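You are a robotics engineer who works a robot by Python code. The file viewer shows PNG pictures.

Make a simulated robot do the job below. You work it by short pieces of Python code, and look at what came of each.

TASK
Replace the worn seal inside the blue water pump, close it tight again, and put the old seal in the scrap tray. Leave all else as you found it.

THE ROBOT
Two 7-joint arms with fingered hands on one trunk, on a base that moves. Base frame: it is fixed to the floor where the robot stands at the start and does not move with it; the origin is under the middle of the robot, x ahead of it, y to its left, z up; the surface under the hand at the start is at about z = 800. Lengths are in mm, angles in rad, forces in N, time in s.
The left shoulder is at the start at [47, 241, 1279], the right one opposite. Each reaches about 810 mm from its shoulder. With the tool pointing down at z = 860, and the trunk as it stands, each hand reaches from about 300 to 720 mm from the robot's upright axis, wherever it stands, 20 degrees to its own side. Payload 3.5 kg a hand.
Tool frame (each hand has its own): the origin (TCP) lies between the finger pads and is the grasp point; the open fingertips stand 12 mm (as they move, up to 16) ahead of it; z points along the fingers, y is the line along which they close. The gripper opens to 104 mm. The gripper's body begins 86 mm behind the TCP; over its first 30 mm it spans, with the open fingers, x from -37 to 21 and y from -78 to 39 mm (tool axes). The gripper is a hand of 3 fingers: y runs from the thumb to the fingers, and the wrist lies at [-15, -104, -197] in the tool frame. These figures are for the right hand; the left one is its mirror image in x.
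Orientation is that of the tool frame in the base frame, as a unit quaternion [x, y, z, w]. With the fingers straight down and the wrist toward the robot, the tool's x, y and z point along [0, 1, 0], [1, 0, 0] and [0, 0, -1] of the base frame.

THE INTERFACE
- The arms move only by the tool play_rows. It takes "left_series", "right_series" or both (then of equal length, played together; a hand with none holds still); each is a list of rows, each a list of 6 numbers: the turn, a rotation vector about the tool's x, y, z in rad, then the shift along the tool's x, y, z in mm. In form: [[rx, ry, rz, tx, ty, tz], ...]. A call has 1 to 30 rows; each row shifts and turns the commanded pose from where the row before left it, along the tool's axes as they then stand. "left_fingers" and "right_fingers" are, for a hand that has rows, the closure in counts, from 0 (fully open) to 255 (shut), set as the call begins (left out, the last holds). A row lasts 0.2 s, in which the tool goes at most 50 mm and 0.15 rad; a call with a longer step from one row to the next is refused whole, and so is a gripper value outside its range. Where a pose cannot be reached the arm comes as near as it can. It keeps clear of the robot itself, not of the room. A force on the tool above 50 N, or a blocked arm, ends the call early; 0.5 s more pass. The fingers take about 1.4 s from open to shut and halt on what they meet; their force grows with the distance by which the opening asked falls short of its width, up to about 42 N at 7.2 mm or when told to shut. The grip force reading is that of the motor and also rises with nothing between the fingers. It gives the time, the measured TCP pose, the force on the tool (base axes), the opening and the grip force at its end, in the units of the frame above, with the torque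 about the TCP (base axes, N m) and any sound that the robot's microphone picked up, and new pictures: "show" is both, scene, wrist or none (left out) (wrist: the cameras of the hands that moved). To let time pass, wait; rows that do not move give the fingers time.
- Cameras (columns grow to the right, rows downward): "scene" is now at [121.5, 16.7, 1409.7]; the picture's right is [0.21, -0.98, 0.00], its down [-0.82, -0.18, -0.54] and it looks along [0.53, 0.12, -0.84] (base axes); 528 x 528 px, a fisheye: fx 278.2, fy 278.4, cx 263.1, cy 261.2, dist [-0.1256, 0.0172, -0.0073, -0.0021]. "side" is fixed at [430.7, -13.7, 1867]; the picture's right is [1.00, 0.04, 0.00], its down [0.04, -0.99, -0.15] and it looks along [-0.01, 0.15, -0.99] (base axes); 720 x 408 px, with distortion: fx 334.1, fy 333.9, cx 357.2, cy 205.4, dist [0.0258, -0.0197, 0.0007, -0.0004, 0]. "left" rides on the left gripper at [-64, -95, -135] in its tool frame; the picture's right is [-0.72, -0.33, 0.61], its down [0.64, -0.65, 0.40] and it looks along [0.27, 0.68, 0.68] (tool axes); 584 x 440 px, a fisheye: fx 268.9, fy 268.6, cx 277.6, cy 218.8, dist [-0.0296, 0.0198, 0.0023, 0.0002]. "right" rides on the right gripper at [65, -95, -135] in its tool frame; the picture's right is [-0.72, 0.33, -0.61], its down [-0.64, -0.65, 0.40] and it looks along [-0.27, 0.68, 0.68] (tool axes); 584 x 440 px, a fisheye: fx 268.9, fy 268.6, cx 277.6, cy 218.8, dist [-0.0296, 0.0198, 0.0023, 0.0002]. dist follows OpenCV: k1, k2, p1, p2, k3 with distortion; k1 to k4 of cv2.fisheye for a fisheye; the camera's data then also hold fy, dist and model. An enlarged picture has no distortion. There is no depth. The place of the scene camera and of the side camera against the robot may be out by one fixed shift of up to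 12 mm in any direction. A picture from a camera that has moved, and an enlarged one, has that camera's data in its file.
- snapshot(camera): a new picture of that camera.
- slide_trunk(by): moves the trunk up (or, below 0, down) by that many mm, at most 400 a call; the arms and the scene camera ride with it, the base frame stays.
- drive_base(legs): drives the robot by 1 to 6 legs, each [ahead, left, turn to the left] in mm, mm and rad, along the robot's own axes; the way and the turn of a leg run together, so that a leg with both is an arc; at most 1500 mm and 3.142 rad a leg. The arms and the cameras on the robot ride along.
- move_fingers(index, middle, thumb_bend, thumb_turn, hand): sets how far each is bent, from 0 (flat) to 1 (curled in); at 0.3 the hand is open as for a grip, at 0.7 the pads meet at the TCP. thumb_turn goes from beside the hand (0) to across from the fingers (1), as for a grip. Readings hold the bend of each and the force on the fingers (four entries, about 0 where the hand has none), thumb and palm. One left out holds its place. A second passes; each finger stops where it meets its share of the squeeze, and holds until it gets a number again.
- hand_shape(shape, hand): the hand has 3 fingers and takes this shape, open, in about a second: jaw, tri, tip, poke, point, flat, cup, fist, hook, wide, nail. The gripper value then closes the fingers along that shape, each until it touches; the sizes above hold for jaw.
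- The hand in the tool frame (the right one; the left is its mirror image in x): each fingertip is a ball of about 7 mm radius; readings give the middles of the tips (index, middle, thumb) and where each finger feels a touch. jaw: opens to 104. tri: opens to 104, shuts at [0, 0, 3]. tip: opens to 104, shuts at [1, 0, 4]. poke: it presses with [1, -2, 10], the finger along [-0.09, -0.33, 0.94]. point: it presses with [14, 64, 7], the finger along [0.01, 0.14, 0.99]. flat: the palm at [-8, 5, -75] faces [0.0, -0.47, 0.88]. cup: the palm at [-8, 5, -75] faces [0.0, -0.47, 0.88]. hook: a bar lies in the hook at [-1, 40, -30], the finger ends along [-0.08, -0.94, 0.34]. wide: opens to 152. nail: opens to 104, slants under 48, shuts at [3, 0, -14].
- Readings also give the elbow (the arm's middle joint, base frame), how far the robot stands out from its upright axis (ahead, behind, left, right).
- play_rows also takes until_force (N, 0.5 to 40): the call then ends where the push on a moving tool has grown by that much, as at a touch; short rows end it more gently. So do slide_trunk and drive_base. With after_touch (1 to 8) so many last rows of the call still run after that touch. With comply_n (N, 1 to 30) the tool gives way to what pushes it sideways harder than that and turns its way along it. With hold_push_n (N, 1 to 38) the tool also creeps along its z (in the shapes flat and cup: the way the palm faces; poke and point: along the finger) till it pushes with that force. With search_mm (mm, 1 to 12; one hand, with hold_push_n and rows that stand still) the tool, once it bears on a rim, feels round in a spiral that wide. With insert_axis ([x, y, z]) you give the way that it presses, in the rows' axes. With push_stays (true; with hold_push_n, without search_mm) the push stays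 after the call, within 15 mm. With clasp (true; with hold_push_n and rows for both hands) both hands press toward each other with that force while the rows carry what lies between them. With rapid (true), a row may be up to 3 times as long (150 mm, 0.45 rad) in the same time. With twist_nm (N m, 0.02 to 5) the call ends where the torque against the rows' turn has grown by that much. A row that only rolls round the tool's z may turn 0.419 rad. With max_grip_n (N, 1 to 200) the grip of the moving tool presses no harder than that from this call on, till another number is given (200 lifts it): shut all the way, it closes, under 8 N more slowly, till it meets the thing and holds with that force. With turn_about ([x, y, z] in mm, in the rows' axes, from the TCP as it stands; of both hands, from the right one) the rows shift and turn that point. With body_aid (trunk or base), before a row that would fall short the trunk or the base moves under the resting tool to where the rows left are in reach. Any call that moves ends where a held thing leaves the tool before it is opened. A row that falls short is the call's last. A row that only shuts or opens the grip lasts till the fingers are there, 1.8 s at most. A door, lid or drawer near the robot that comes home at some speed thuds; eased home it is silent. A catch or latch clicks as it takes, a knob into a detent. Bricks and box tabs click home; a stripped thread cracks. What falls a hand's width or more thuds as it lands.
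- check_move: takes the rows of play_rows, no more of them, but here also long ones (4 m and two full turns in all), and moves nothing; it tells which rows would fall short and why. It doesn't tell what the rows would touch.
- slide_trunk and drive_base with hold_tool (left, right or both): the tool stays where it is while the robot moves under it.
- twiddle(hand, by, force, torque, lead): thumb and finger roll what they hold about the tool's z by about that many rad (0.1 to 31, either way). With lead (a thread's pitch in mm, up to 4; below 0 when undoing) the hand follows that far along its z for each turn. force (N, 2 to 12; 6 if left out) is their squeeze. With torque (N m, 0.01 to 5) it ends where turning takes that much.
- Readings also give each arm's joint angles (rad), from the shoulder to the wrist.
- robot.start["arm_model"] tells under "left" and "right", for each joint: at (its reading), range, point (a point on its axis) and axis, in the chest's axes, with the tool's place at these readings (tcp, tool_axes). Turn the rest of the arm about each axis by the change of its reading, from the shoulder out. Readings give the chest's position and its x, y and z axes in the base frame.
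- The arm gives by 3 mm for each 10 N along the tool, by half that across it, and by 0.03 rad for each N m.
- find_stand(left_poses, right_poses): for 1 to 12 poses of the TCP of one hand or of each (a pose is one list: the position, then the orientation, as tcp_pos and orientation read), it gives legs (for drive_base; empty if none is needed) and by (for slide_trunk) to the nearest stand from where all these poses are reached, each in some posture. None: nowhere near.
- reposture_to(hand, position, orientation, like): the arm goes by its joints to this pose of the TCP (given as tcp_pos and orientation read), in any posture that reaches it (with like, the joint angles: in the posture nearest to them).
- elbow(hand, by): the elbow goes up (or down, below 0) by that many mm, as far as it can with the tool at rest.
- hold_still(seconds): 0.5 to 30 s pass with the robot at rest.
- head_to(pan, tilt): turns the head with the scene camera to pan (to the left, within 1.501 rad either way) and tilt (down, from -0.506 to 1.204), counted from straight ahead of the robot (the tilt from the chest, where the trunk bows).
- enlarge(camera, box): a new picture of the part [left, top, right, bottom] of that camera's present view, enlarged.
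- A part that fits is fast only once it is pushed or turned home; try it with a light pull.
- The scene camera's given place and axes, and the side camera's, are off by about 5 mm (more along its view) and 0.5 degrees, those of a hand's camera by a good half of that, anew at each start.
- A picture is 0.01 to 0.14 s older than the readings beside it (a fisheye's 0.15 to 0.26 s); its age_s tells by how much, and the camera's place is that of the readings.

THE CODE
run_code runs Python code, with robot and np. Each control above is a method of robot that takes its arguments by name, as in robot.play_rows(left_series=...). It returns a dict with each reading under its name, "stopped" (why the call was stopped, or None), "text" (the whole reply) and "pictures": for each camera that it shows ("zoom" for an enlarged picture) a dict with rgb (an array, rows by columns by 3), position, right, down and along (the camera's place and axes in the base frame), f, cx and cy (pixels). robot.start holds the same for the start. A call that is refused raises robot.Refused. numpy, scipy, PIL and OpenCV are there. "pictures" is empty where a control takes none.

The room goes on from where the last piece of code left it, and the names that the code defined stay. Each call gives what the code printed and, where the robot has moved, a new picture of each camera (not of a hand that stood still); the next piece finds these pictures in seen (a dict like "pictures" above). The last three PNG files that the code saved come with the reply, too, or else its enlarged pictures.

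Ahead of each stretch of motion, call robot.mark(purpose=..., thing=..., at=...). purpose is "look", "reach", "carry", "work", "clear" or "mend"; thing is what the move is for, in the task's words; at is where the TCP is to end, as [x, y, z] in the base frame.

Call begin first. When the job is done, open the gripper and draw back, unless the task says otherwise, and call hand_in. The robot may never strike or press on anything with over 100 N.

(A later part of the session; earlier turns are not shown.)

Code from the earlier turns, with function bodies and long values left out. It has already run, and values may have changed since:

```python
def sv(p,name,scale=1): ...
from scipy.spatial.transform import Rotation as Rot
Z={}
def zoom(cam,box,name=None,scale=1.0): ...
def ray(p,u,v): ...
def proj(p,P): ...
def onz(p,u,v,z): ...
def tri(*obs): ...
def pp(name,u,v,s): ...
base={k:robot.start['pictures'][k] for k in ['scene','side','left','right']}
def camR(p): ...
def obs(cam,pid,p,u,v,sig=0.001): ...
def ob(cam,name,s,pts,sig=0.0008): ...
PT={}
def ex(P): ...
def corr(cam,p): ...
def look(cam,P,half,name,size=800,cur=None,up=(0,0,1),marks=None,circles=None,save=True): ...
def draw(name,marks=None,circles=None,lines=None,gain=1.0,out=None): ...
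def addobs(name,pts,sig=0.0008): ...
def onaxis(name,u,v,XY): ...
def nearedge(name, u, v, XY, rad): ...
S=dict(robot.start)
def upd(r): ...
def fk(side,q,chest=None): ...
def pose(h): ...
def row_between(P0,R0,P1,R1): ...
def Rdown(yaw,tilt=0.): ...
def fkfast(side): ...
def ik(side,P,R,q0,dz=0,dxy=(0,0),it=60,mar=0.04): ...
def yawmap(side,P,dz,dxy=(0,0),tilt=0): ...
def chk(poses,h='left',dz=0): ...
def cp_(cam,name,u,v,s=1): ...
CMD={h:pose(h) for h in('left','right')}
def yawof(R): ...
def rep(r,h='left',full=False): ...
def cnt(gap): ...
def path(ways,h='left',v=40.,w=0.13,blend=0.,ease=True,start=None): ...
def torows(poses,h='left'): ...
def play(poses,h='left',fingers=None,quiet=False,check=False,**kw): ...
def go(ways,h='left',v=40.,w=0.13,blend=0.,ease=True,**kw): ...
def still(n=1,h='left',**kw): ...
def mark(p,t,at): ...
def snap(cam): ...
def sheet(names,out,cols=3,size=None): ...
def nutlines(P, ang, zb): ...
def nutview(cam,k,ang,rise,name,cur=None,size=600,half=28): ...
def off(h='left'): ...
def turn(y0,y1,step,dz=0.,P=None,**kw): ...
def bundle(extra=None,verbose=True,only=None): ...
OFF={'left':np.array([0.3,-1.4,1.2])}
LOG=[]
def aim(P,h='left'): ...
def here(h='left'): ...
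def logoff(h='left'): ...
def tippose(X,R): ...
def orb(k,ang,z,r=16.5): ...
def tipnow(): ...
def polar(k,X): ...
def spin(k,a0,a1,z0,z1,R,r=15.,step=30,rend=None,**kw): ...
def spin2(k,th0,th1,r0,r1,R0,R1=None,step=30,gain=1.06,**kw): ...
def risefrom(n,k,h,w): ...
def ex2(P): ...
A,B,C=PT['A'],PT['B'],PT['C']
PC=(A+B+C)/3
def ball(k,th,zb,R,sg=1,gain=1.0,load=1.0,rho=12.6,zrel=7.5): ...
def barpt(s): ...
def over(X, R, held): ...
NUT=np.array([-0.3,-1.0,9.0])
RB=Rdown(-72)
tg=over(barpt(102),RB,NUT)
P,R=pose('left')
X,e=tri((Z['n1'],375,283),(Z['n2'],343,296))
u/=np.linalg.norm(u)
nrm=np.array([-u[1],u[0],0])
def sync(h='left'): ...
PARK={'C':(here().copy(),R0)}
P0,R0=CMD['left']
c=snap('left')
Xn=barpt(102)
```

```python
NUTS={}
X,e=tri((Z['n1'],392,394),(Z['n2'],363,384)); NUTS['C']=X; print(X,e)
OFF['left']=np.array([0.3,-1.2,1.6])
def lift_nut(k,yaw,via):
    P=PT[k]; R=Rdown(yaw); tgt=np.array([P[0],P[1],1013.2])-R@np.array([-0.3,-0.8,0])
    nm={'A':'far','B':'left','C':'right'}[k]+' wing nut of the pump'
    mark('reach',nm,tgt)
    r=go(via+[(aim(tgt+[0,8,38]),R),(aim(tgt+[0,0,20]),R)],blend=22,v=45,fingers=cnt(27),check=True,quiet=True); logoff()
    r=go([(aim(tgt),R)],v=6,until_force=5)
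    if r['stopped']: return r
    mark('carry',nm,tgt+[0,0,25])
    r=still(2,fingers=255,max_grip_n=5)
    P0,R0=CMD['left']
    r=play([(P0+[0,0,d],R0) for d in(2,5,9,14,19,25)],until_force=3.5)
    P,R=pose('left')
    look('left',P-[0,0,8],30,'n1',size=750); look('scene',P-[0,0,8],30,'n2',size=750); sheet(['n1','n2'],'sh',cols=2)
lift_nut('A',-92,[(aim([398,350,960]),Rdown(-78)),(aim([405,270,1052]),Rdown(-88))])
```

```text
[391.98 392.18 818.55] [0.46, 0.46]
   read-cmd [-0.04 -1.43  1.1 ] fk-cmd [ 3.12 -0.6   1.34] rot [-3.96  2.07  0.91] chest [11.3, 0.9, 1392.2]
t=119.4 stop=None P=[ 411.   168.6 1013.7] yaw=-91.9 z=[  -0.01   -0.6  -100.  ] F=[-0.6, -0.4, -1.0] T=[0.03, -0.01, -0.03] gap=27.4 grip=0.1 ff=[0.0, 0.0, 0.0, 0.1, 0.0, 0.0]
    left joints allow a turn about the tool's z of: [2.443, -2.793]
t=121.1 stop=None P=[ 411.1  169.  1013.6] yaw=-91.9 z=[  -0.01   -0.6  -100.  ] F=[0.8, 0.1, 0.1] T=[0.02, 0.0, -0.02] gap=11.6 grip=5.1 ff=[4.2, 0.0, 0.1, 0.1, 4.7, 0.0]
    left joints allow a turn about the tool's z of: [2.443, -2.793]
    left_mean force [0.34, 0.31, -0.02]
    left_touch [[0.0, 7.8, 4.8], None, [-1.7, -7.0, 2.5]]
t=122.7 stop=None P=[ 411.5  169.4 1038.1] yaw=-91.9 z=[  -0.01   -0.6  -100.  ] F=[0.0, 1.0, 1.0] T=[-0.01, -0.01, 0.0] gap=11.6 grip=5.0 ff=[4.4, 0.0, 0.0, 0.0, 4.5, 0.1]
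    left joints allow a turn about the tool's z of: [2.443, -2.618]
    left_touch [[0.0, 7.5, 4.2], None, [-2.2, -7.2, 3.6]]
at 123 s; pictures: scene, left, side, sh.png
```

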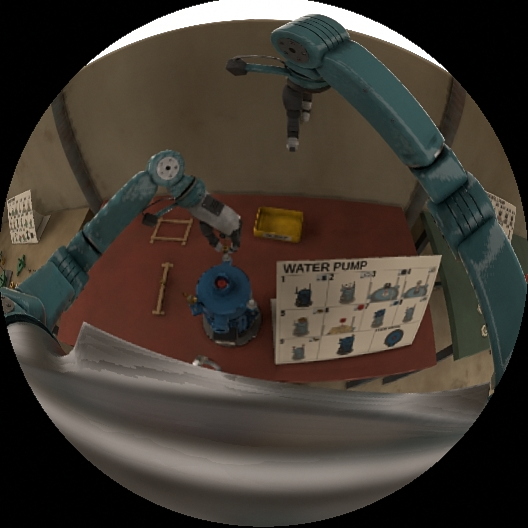

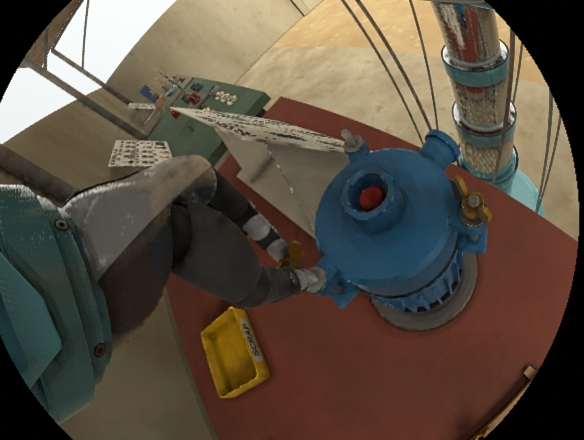

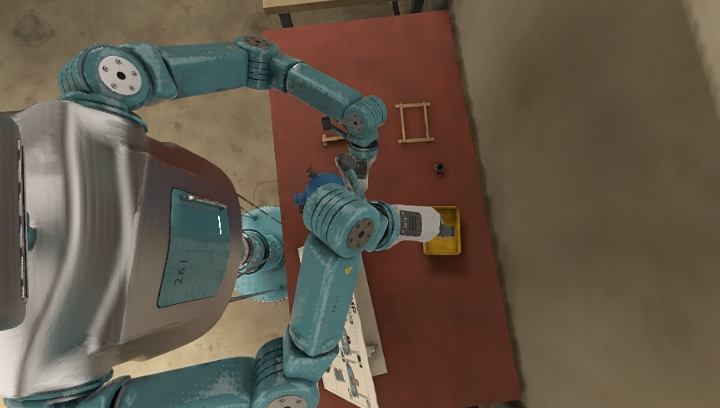

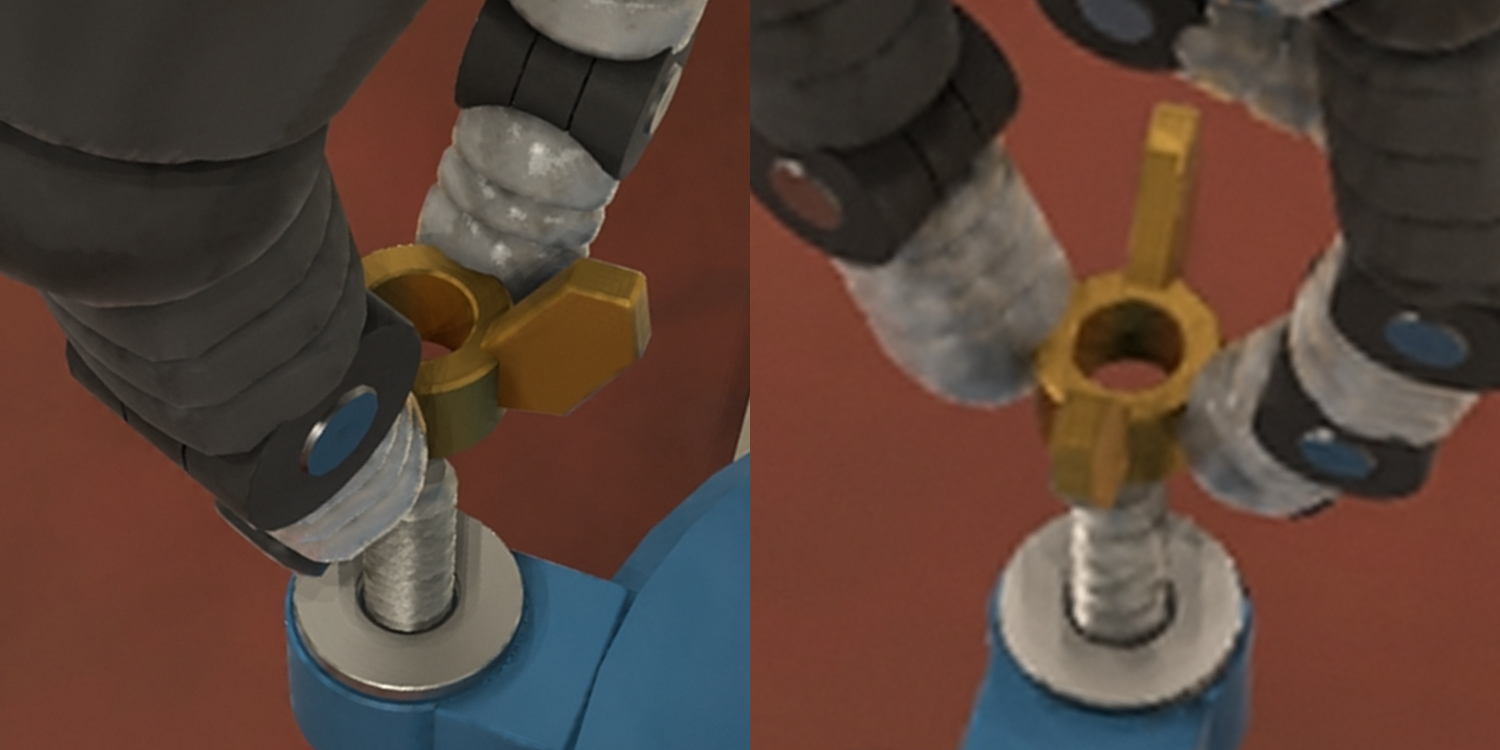

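```python
MOUNT=[]
def logmount():
    c=snap('left'); P,R=pose('left'); MOUNT.append((R.T@(c['position']-P),R.T@camR(c)))
MOUNT.append((np.array(Rot.from_quat(robot.start['left_orientation']).as_matrix().T@(base['left']['position']-robot.start['left_tcp_pos'])),Rot.from_quat(robot.start['left_orientation']).as_matrix().T@camR(base['left'])))
logmount()
def park_nut(k,s,yaw,via):
    nm={'A':'far','B':'left','C':'right'}[k]+' wing nut of the pump'
    R=Rdown(yaw); tg=over(barpt(s)+[0,0,-0.3],R,[-1.0,-0.7,9.0])
    mark('carry',nm,tg)
    r=go(via+[(aim(tg+[0,0,70]),R),(aim(tg+[0,0,9]),R)],blend=28,v=45,check=True,quiet=True); logoff(); logmount()
    r=play([(aim(tg+[0,0,d]),R) for d in(5,2.5,1,0)])
    PARK[k]=(here().copy(),R)
    mark('clear',nm,here()+[0,0,30])
    r=still(2,fingers=cnt(27),quiet=True); logmount()
    P0,R0=CMD['left']
    r=go([(P0+[0,0,30],R0)],v=15); logoff(); logmount()
    Xn=barpt(s)
    look('left',Xn+[0,0,10],30,'n1',size=750,marks=[Xn,Xn+[0,0,9]]); look('scene',Xn+[0,0,10],30,'n2',size=750,marks=[Xn,Xn+[0,0,9]]); sheet(['n1','n2'],'sh',cols=2)
park_nut('A',60,-80,[(aim([408,200,1048]),Rdown(-90)),(aim([385,300,1020]),Rdown(-84))])
for m in MOUNT: print(m[0],m[1][:,2]*100,m[1][:,0]*100)
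```

```text
read-cmd [ 0.75 -0.5   0.49] fk-cmd [ 1.92 -0.91  0.84] rot [ 1.47  6.15 -0.28] chest [11.2, 0.9, 1392.2]
t=126.0 stop=None P=[353.7 384.6 817.8] yaw=-80.0 z=[  -0.62    0.15 -100.  ] F=[0.8, -0.7, 1.4] T=[0.01, -0.01, 0.02] gap=11.6 grip=5.3 ff=[4.4, 0.1, 0.1, 0.1, 4.6, 0.0]
    left joints allow a turn about the tool's z of: [0.524, -2.094]
    left_touch [[-0.4, 9.3, 3.8], None, [-1.1, -6.8, 3.1]]
t=128.9 stop=None P=[353.  384.4 848.1] yaw=-80.0 z=[  -0.18   -0.22 -100.  ] F=[0.1, 0.1, 0.0] T=[-0.02, 0.03, 0.0] gap=23.6 grip=0.1 ff=[0.0, 0.0, 0.0, 0.0, 0.0, 0.0]
    left joints allow a turn about the tool's z of: [1.571, -2.269]
   read-cmd [-0.15 -0.8   2.09] fk-cmd [ 1.88 -1.06  1.87] rot [-2.17  1.82 -0.28] chest [11.3, 0.8, 1392.2]
[ -64.41  -94.21 -135.52] [26.61 68.27 68.05] [-71.98 -32.89  61.14]
[ -67.04  -93.87 -134.37] [26.93 68.4  67.8 ] [-71.82 -32.64  61.45]
[ -65.07  -94.31 -134.99] [26.61 68.47 67.85] [-71.94 -32.75  61.26]
[ -64.97  -95.05 -135.05] [26.58 68.4  67.94] [-71.96 -32.81  61.19]
[ -64.32  -94.59 -133.83] [26.69 68.38 67.92] [-71.99 -32.71  61.22]
at 129 s; pictures: scene, left, side, sh.png
```

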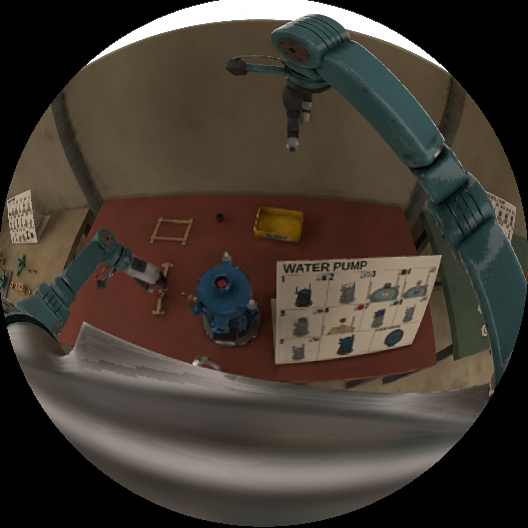

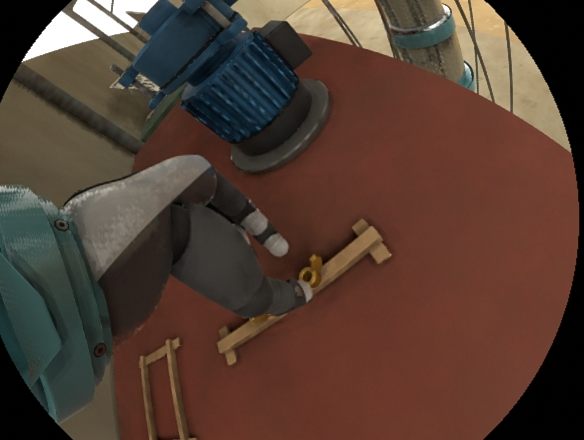

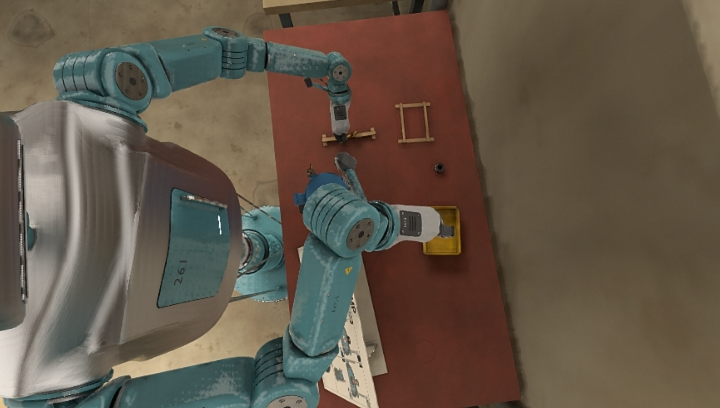

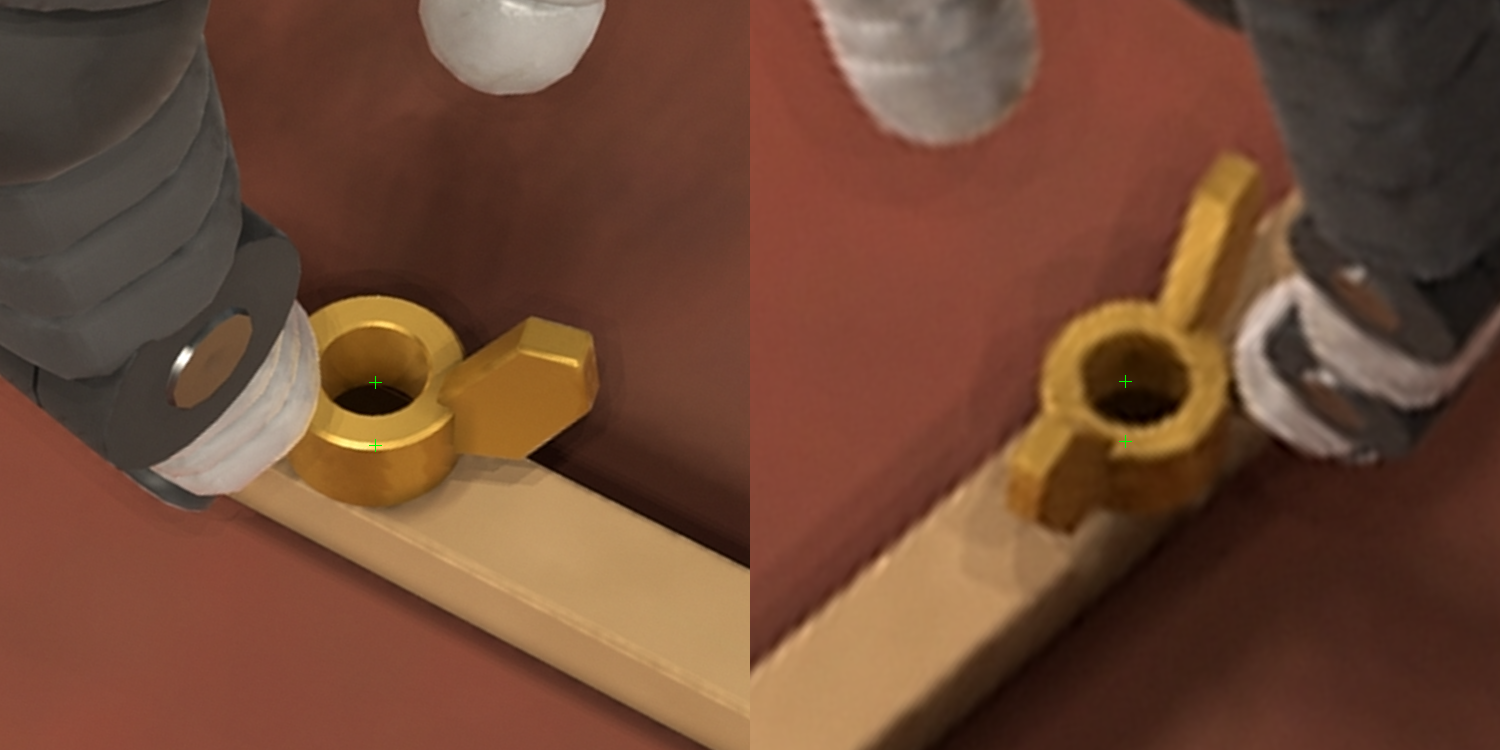

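```python
X,e=tri((Z['n1'],375,368),(Z['n2'],386,377)); NUTS['A']=X; print(X,e)
lift_nut('B',-55,[(aim([340,345,960]),Rdown(-72)),(aim([305,280,1052]),Rdown(-60))])
```

```text
[352.95 383.88 818.68] [0.08, 0.08]
   read-cmd [ 0.36 -1.14  2.2 ] fk-cmd [ 0.12 -1.33  0.91] rot [ 2.61  5.02 -3.42] chest [9.3, -0.7, 1390.4]
t=132.9 stop=None P=[ 290.1  213.1 1013.8] yaw=-55.2 z=[  -0.5     0.26 -100.  ] F=[-0.4, 0.3, -0.3] T=[0.01, -0.03, 0.01] gap=23.6 grip=0.1 ff=[0.0, 0.1, 0.0, 0.0, 0.0, 0.0]
    left joints allow a turn about the tool's z of: [4.189, -1.92]
t=134.4 stop=None P=[ 290.3  212.9 1013.8] yaw=-55.2 z=[  -0.44    0.07 -100.  ] F=[0.4, -0.9, 0.1] T=[0.0, 0.01, -0.01] gap=10.5 grip=5.3 ff=[5.7, 0.0, 0.0, 0.0, 4.6, 0.0]
    left joints allow a turn about the tool's z of: [4.189, -1.92]
    left_mean force [0.25, -0.68, 0.02]
    left_touch [[0.2, 6.4, 4.5], None, [-2.0, -8.9, 2.7]]
t=135.9 stop=None P=[ 291.4  215.  1038.4] yaw=-55.2 z=[  -0.5     0.26 -100.  ] F=[-0.3, 0.2, -0.7] T=[0.01, -0.03, -0.01] gap=10.7 grip=5.5 ff=[5.1, 0.0, 0.0, 0.0, 5.0, 0.0]
    left joints allow a turn about the tool's z of: [4.189, -0.524]
    left_touch [[0.1, 6.4, 4.2], None, [-0.9, -8.8, 2.5]]
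at 136 s; pictures: scene, left, side, sh.png
```

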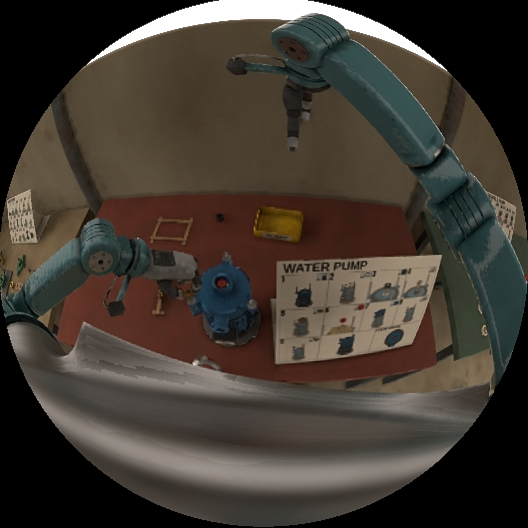

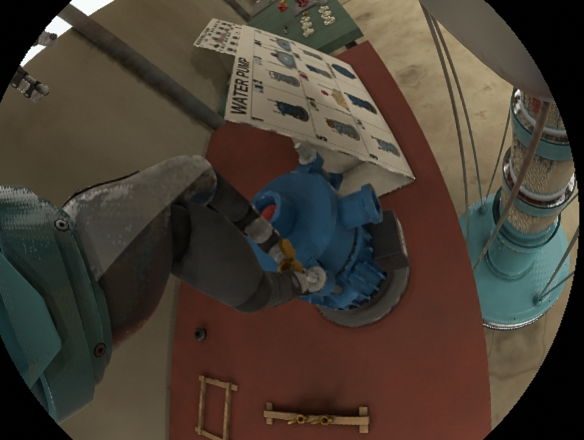

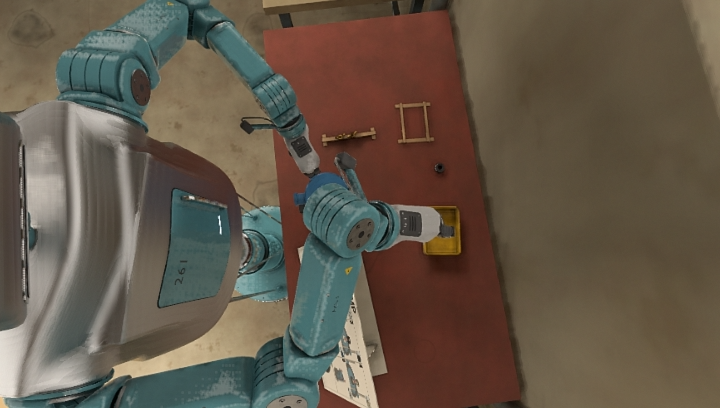

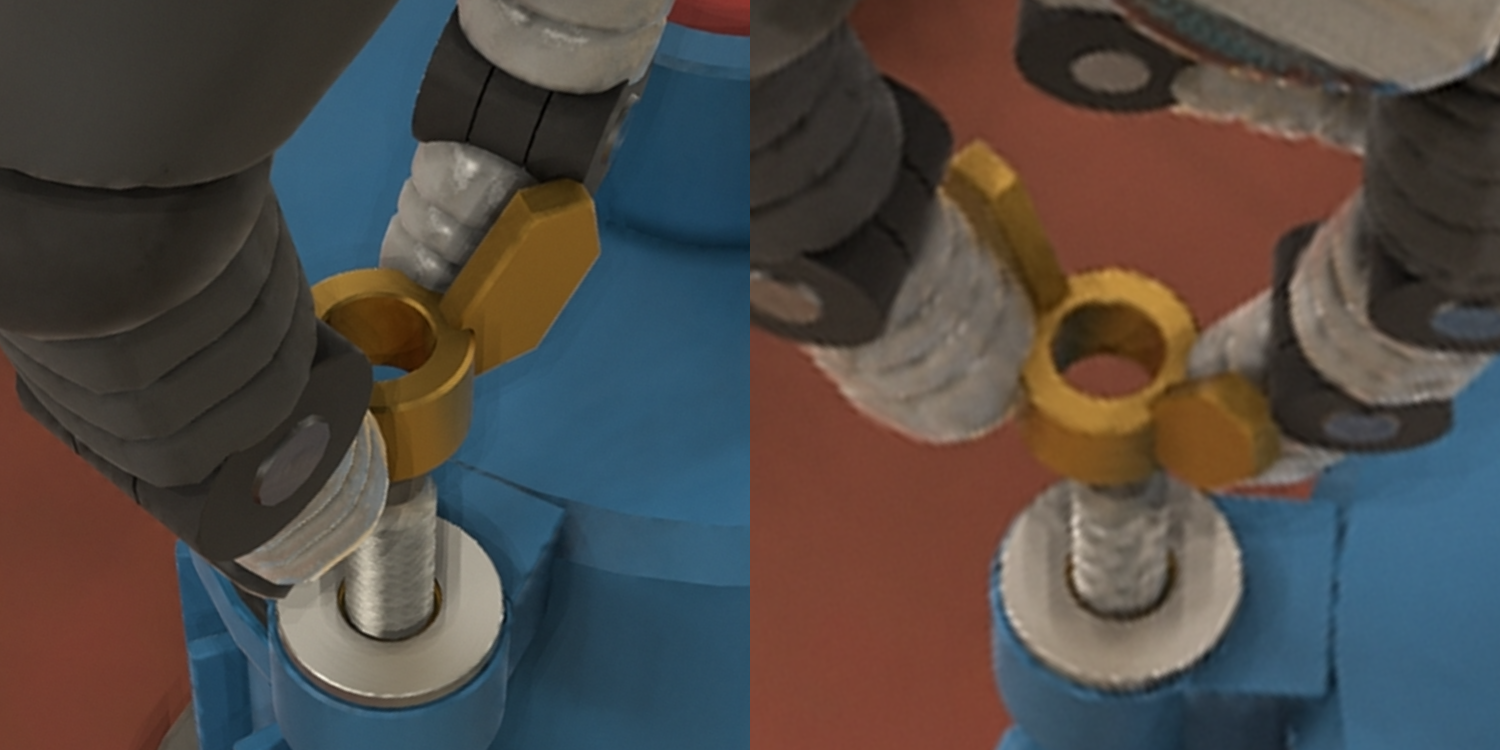

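```python
def park_nut(k,s,yaw,via,held):
    nm={'A':'far','B':'left','C':'right'}[k]+' wing nut of the pump'
    R=Rdown(yaw); tg=over(barpt(s)+[0,0,-0.2],R,held)
    mark('carry',nm,tg)
    r=go(via+[(aim(tg+[0,0,70]),R),(aim(tg+[0,0,9]),R)],blend=28,v=45,check=True,quiet=True); logoff(); logmount()
    r=play([(aim(tg+[0,0,d]),R) for d in(5,2.5,1,0)])
    PARK[k]=(here().copy(),R)
    mark('clear',nm,here()+[0,0,30])
    r=still(2,fingers=cnt(27),quiet=True)
    P0,R0=CMD['left']
    r=go([(P0+[0,0,30],R0)],v=15); logoff(); logmount()
    Xn=barpt(s)
    look('left',Xn+[0,0,10],30,'n1',size=750,marks=[Xn,Xn+[0,0,9]]); look('scene',Xn+[0,0,10],30,'n2',size=750,marks=[Xn,Xn+[0,0,9]]); sheet(['n1','n2'],'sh',cols=2)
park_nut('B',20,-85,[(aim([295,250,1046]),Rdown(-60)),(aim([305,330,1010]),Rdown(-75))],[-0.8,-1.3,9.0])
c=snap('scene')
look('scene',PC-[0,0,30],100,'sP',size=1000,cur=c,circles=[([PC[0],PC[1],1020.3],21),([PC[0],PC[1],1001.3],56),([PC[0],PC[1],997.3],60)])
look('left',PC-[0,0,90],150,'lP',size=1000)
```

```text
read-cmd [-1.44 -0.3   1.39] fk-cmd [-1.48 -2.05  0.92] rot [-4.26  5.82  0.76] chest [9.3, -0.7, 1390.6]
t=139.3 stop=None P=[312.4 375.2 817.6] yaw=-84.8 z=[  -0.38   -0.42 -100.  ] F=[-0.7, 0.2, 0.7] T=[0.01, 0.01, -0.02] gap=10.1 grip=4.9 ff=[5.3, 0.1, 0.0, 0.0, 5.3, 0.1]
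    left joints allow a turn about the tool's z of: [1.745, -2.094]
    left_touch [[-0.1, 6.1, 3.0], None, [0.3, -8.9, 3.6]]
t=142.1 stop=None P=[312.7 374.9 847.8] yaw=-84.8 z=[  -0.39   -0.22 -100.  ] F=[-0.4, 0.1, 0.8] T=[0.06, -0.04, -0.01] gap=24.3 grip=0.1 ff=[0.1, 0.0, 0.1, 0.0, 0.0, 0.1]
    left joints allow a turn about the tool's z of: [1.92, -2.269]
   read-cmd [-0.94 -2.2   1.69] fk-cmd [-0.43 -2.36  1.2 ] rot [-2.17  3.91  2.76] chest [9.3, -0.7, 1390.6]
at 142 s; pictures: scene, left, side, sh.png, sP.png, lP.png
```

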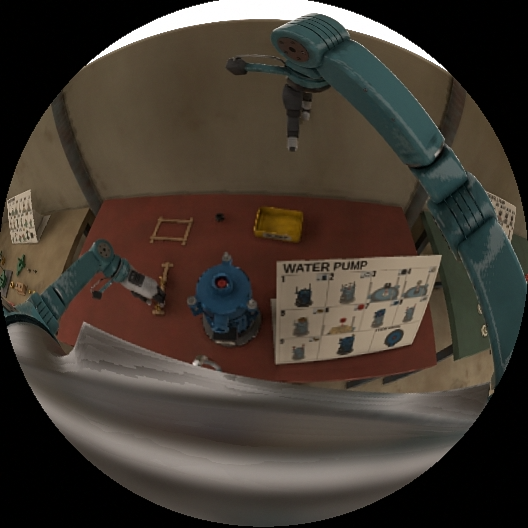

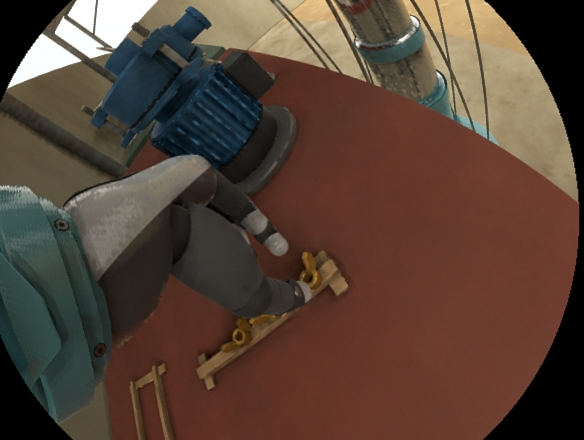

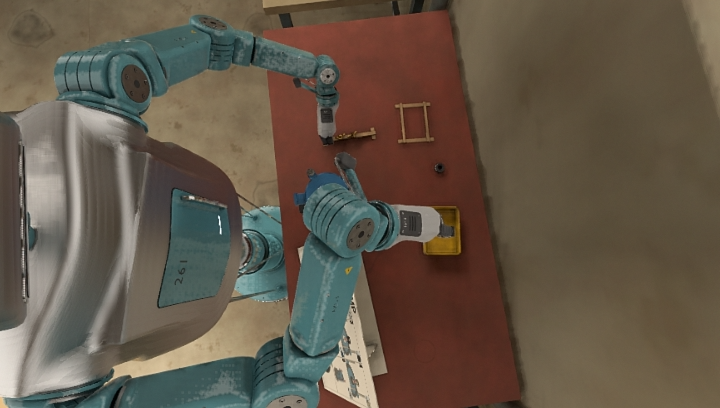

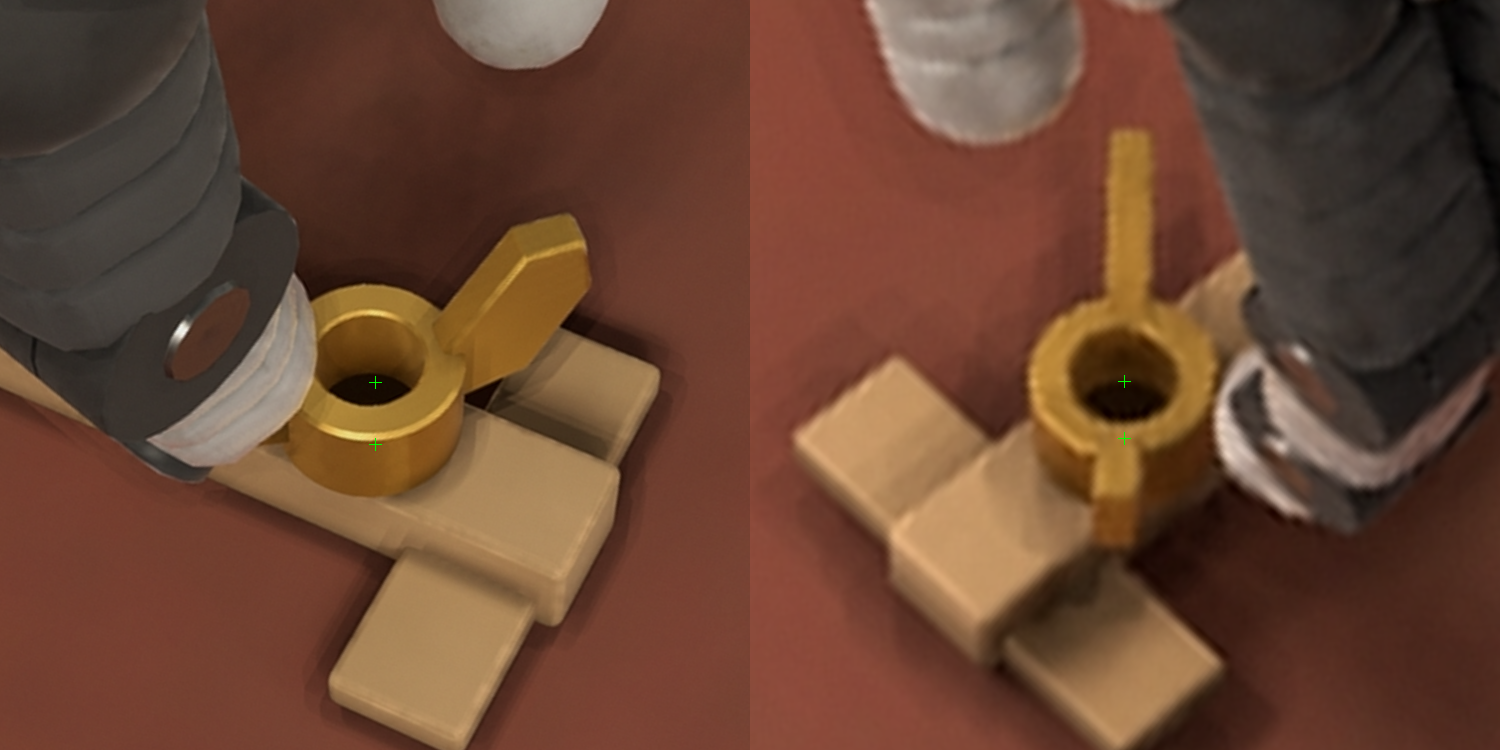

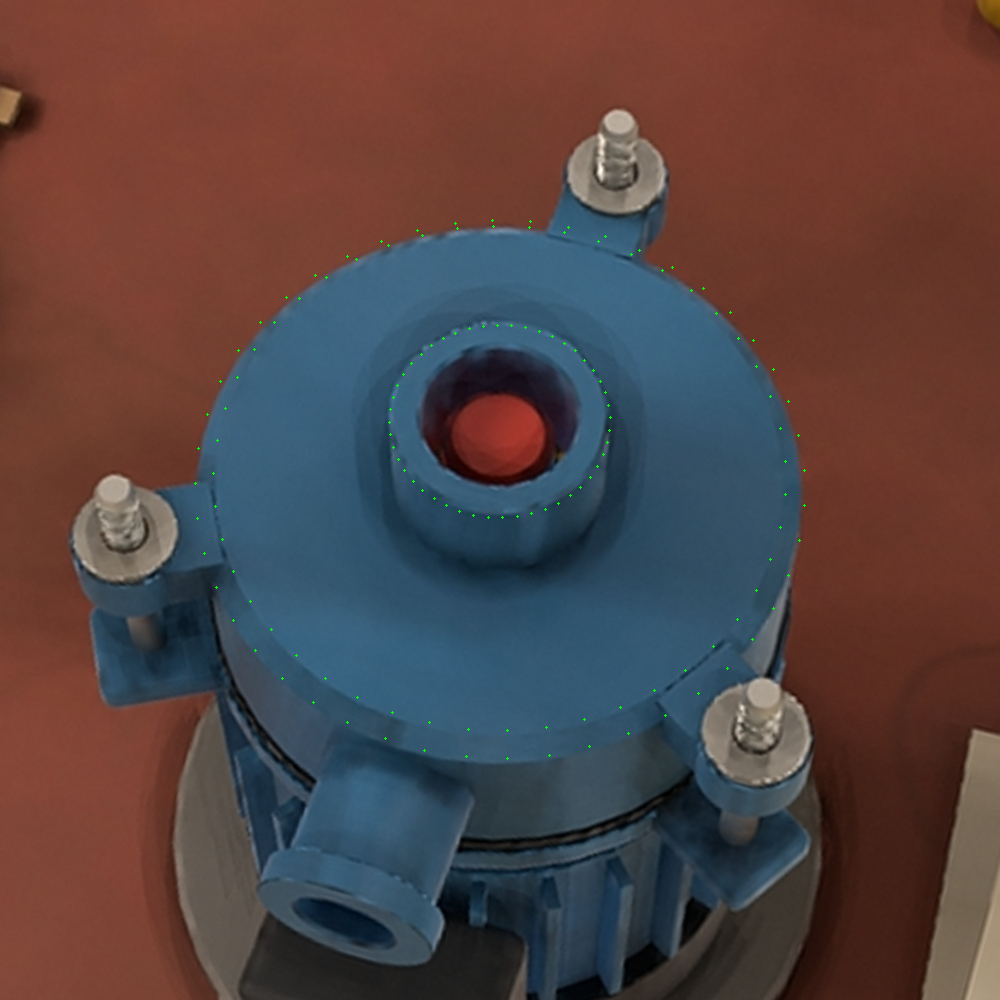

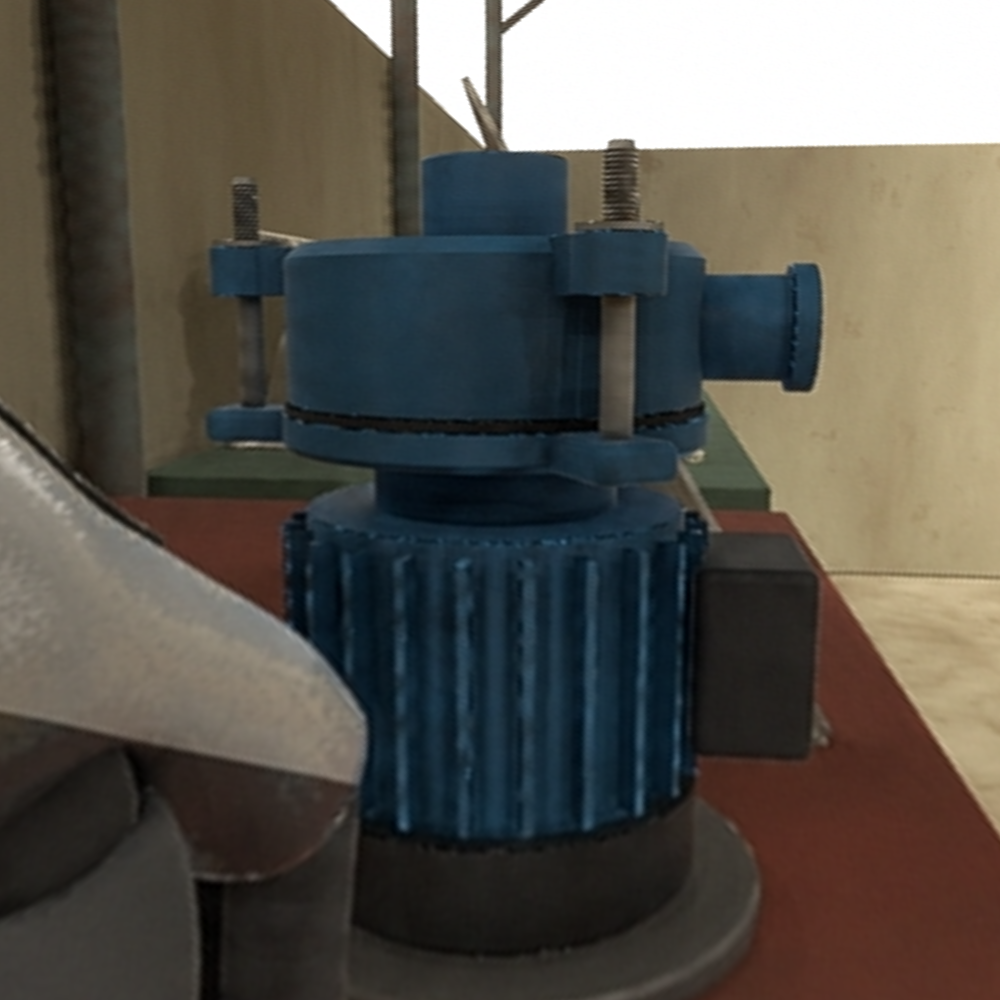

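```python
X,e=tri((Z['n1'],371,358),(Z['n2'],374,378)); NUTS['B']=X; print(X,e)
addobs('lP',{'A':(244,178),'B':(621,140)},0.0015); addobs('sP',{'A':(619,123),'B':(114,490),'C':(763,694)})
addobs('n1',{'bn':(588,520)},0.0012); addobs('n2',{'bn':(185,578)},0.001)
for nm,(u,v),rad in(('boss top',(495,152),21),('casing top',(495,236),56),('chamfer',(495,252),60),('casing bottom',(495,419),60),('gasket bottom',(495,433),60),('plate bottom',(495,468),60),('base top',(495,1000),83)):
    print(nm,nearedge('lP',u,v,PC,rad))
print('studs',onaxis('lP',244,178,A),onaxis('lP',621,140,B),'lug',nearedge('lP',621,230,B,10.5),nearedge('lP',621,295,B,10.5))
print('table',nearedge('n1',335,700,onz(Z['n1'],330,680,801),0), onz(Z['n1'],556,572,808.9),onaxis('n1',553,624,onz(Z['n1'],556,572,808.9)))
_=bundle(ex2,only=['A','B','C','bf','bn','seal']); A,B,C=PT['A'],PT['B'],PT['C']; PC=(A+B+C)/3; print(PC)
print(np.mean([l[2] for l in LOG],0),np.std([l[2] for l in LOG],0),np.mean([l[3] for l in LOG],0),np.std([l[3] for l in LOG],0))
print(chk([([337,200,1080],Rdown(-60)),([337,157,1014],Rdown(-60)),([337,157,1095],Rdown(-60)),([505,275,1090],Rdown(-55)),([505,275,853],Rdown(-55))]))
```

```text
[313.18 376.58 819.83] [0.62, 0.62]
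boss top 1025.02
casing top 1001.24
chamfer 997.34
casing bottom 957.87
gasket bottom 954.46
plate bottom 945.89
base top 818.38
studs (np.float64(1021.57), -1.81) (np.float64(1021.55), -0.92) lug 1001.22 987.25
table 797.51 [293.91 378.   808.9 ] (np.float64(800.52), 0.24)
A [ 409.64  169.18 1017.58] [0.48 0.45 0.58]
B [ 290.33  214.12 1017.56] [0.47 0.43 0.59]
C [ 311.16   88.27 1017.59] [0.52 0.5  0.59]
bf [469.84 406.41 808.84] [0.71 0.67 0.93]
bn [293.63 373.47 808.84] [0.57 0.56 0.92]
seal [680.71 292.64 817.02] [1.29 0.95 1.47]
scene [-6.09 12.33  4.88] [-8.62  4.4  -0.57]
side [ 2.88  2.03 -1.52] [-8.76 -8.18 -3.72]
left [ 3.78  0.31 -3.95] [ 0.18  2.76 -5.25]
right [-0.61  4.18 -8.55] [5.08 1.09 0.78]
rms 0.73 [('left', 'fRn', 1.6), ('scene', 'fLn', 1.5), ('right', 'A', 1.4), ('left', 'A', 1.3), ('scene', 'bf', 1.3)]
[ 337.05  157.19 1017.58]
[ 0.14 -1.11  1.57] [0.89 0.67 0.55] [ 0.34 -1.31  1.69] [1.2  0.61 0.66]
every row is in reach
at 142 s; pictures: scene, side
```

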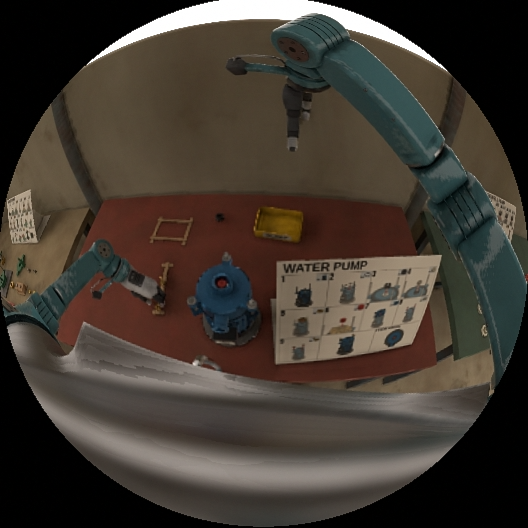

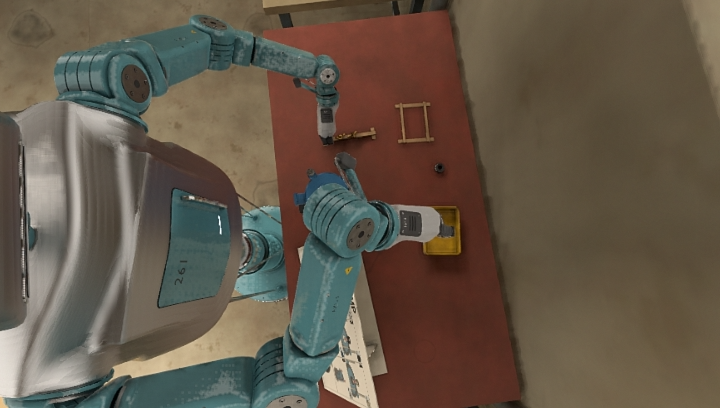

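```python
OFF['left']=np.array([0.2,-1.2,1.6])
RC=Rdown(-60); tgt=np.array([PC[0],PC[1],1013.5])
mark('reach','casing of the pump',tgt)
r=go([(aim([315,370,900]),Rdown(-83))],v=40,quiet=True)
r=upd(robot.hand_shape(shape='tri',hand='left')); print(S['left_fingertips'])
r=go([(aim([318,350,1040]),Rdown(-74)),(aim(tgt+[0,30,55]),RC),(aim(tgt+[0,0,28]),RC)],blend=25,v=45,fingers=cnt(60),check=True); logoff(); logmount(); print(S['left_fingertips'])
P,R=pose('left'); tips=[P+R@np.array(t) for t in S['left_fingertips']]
cir=[([PC[0],PC[1],1021],21),([PC[0],PC[1],997.3],56)]
look('left',tgt+[0,0,10],60,'n1',size=750,marks=tips,circles=cir); look('scene',tgt+[0,0,10],60,'n2',size=750,marks=tips,circles=cir); sheet(['n1','n2'],'sh',cols=2)
```

```text
[[-8.4, 57.3, 3.1], [9.0, 53.9, 4.6], [-0.2, -59.1, 2.0]]
t=146.8 stop=None P=[ 337.9  158.  1042.9] yaw=-59.9 z=[  -0.58   -0.16 -100.  ] F=[-0.4, -1.0, -0.3] T=[0.03, 0.01, 0.03] gap=59.8 grip=0.1 ff=[0.0, 0.0, 0.1, 0.0, 0.0, 0.1]
    left joints allow a turn about the tool's z of: [3.491, -1.745]
   read-cmd [ 1.05 -0.39  3.  ] fk-cmd [ 0.82 -0.76  1.71] rot [-1.55  5.79  2.24] chest [9.7, -0.3, 1389.4]
[[-7.4, 37.3, 3.1], [9.1, 37.5, 3.4], [0.4, -37.0, 2.4]]
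at 147 s; pictures: scene, left, side, sh.png
```

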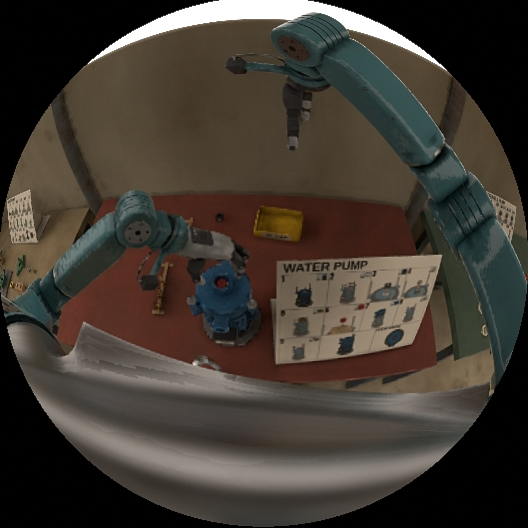

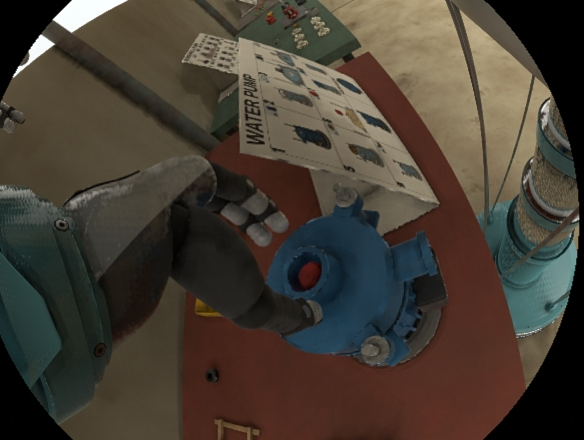

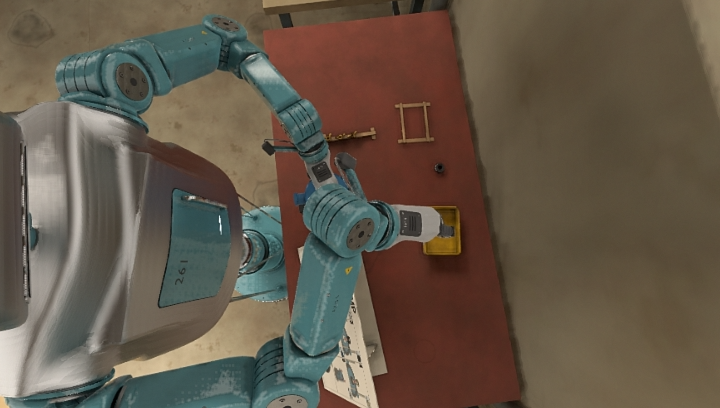

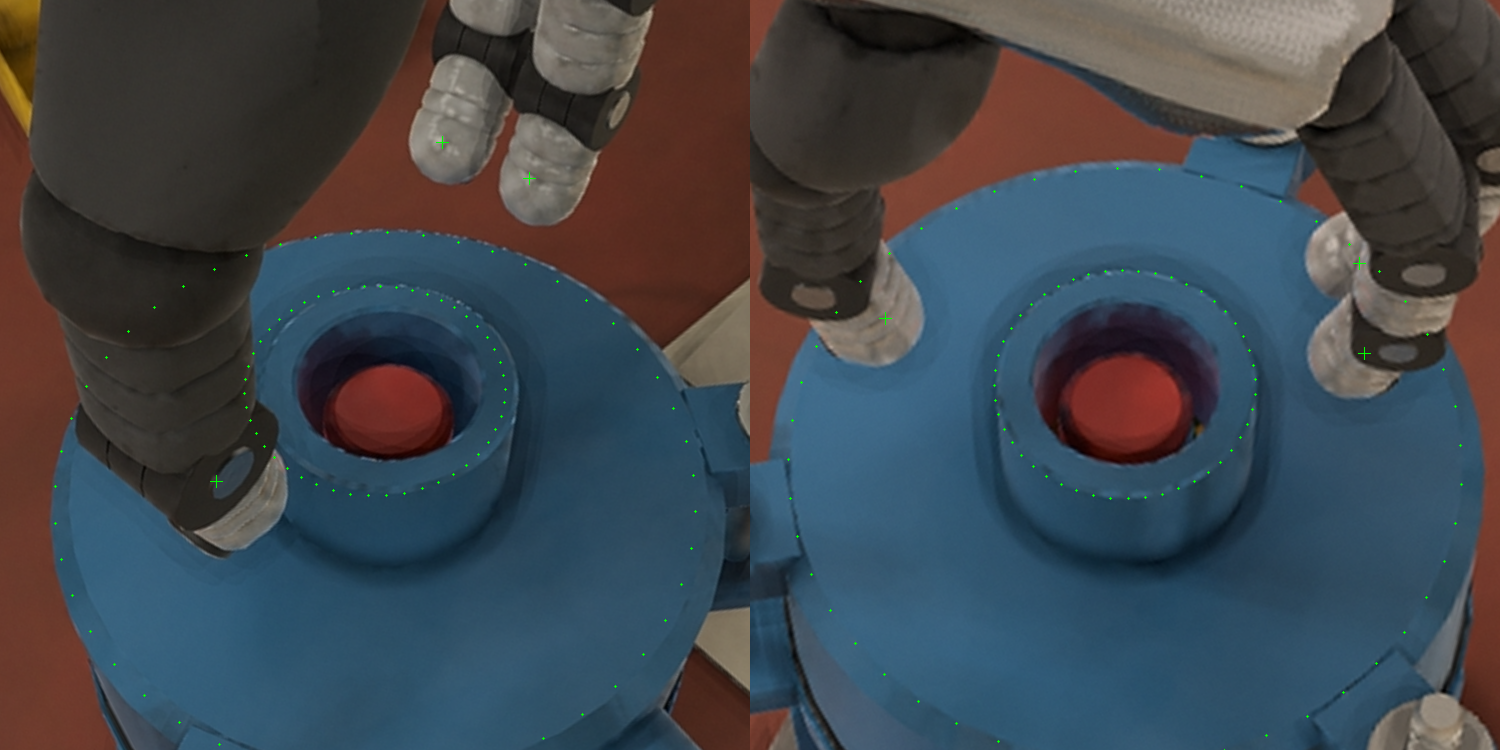

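```python
tgtC=np.array([PC[0]-0.8,PC[1]-1.8,1013.0])
r=go([(aim(tgtC),RC)],v=7,until_force=6); logoff()
mark('carry','casing of the pump',tgtC+[0,0,12])
r=still(3,fingers=255,max_grip_n=24); print(S['left_fingertips'])
GRASP={'casing':(CMD['left'][0].copy(),RC)}
P0,R0=CMD['left']
r=play([(P0+[0,0,d],R0) for d in(1.5,3.5,6,9,12,12,12)],until_force=16); print(S['left_fingertips'])
c=snap('scene')
for k in 'ABC': look('scene',PT[k]-[0,0,8],20,'scene'+k,size=500,cur=c)
c=snap('left')
look('left',PC-[0,0,10],110,'leftA',size=500,cur=c)
for k in 'BC': look('left',PT[k]-[0,0,8],20,'left'+k,size=500,cur=c)
sheet([c+k for c in('left','scene') for k in 'ABC'],'sh')
```

```text
t=148.6 stop=None P=[ 337.5  155.4 1013.2] yaw=-59.9 z=[  -0.53   -0.35 -100.  ] F=[0.4, 0.3, -0.2] T=[0.04, 0.0, 0.01] gap=59.8 grip=0.2 ff=[0.0, 0.0, 0.1, 0.1, 0.0, 0.1]
    left joints allow a turn about the tool's z of: [3.491, -1.92]
   read-cmd [ 1.45 -1.19  1.8 ] fk-cmd [ 0.95 -0.48  0.96] rot [-3.48  5.28  2.24] chest [9.6, -0.3, 1389.4]
t=150.4 stop=None P=[ 337.9  156.9 1012.4] yaw=-59.9 z=[  -0.58   -0.16 -100.  ] F=[0.0, 0.9, 0.3] T=[-0.03, 0.03, 0.0] gap=33.4 grip=17.0 ff=[7.7, 6.8, 0.1, 0.0, 15.2, 0.1]
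    left joints allow a turn about the tool's z of: [3.491, -1.92]
    left_mean force [0.09, 0.07, -0.03]
    left_touch [[-6.4, 19.4, 4.3], [6.9, 19.5, 3.9], [-1.3, -20.6, 2.6]]
[[-9.4, 23.6, 3.9], [8.7, 22.6, 3.5], [0.1, -25.6, 3.0]]
t=152.2 stop=None P=[ 337.   155.7 1021.7] yaw=-60.0 z=[  -0.42   -0.73 -100.  ] F=[-2.7, 0.1, -11.4] T=[-0.13, -0.02, -0.16] gap=24.1 grip=24.1 ff=[9.3, 11.0, 0.0, 0.1, 20.8, 0.0]
    left joints allow a turn about the tool's z of: [3.491, -1.92]
    left_mean force [-1.71, 0.09, -11.67]
    left_touch [[-8.2, 18.3, 3.2], [7.3, 20.1, 10.6], [0.5, -20.5, 3.0]]
[[-9.2, 17.9, 3.7], [9.1, 22.0, 4.9], [1.9, -21.5, 3.2]]
at 152 s; pictures: scene, left, side, sh.png
```

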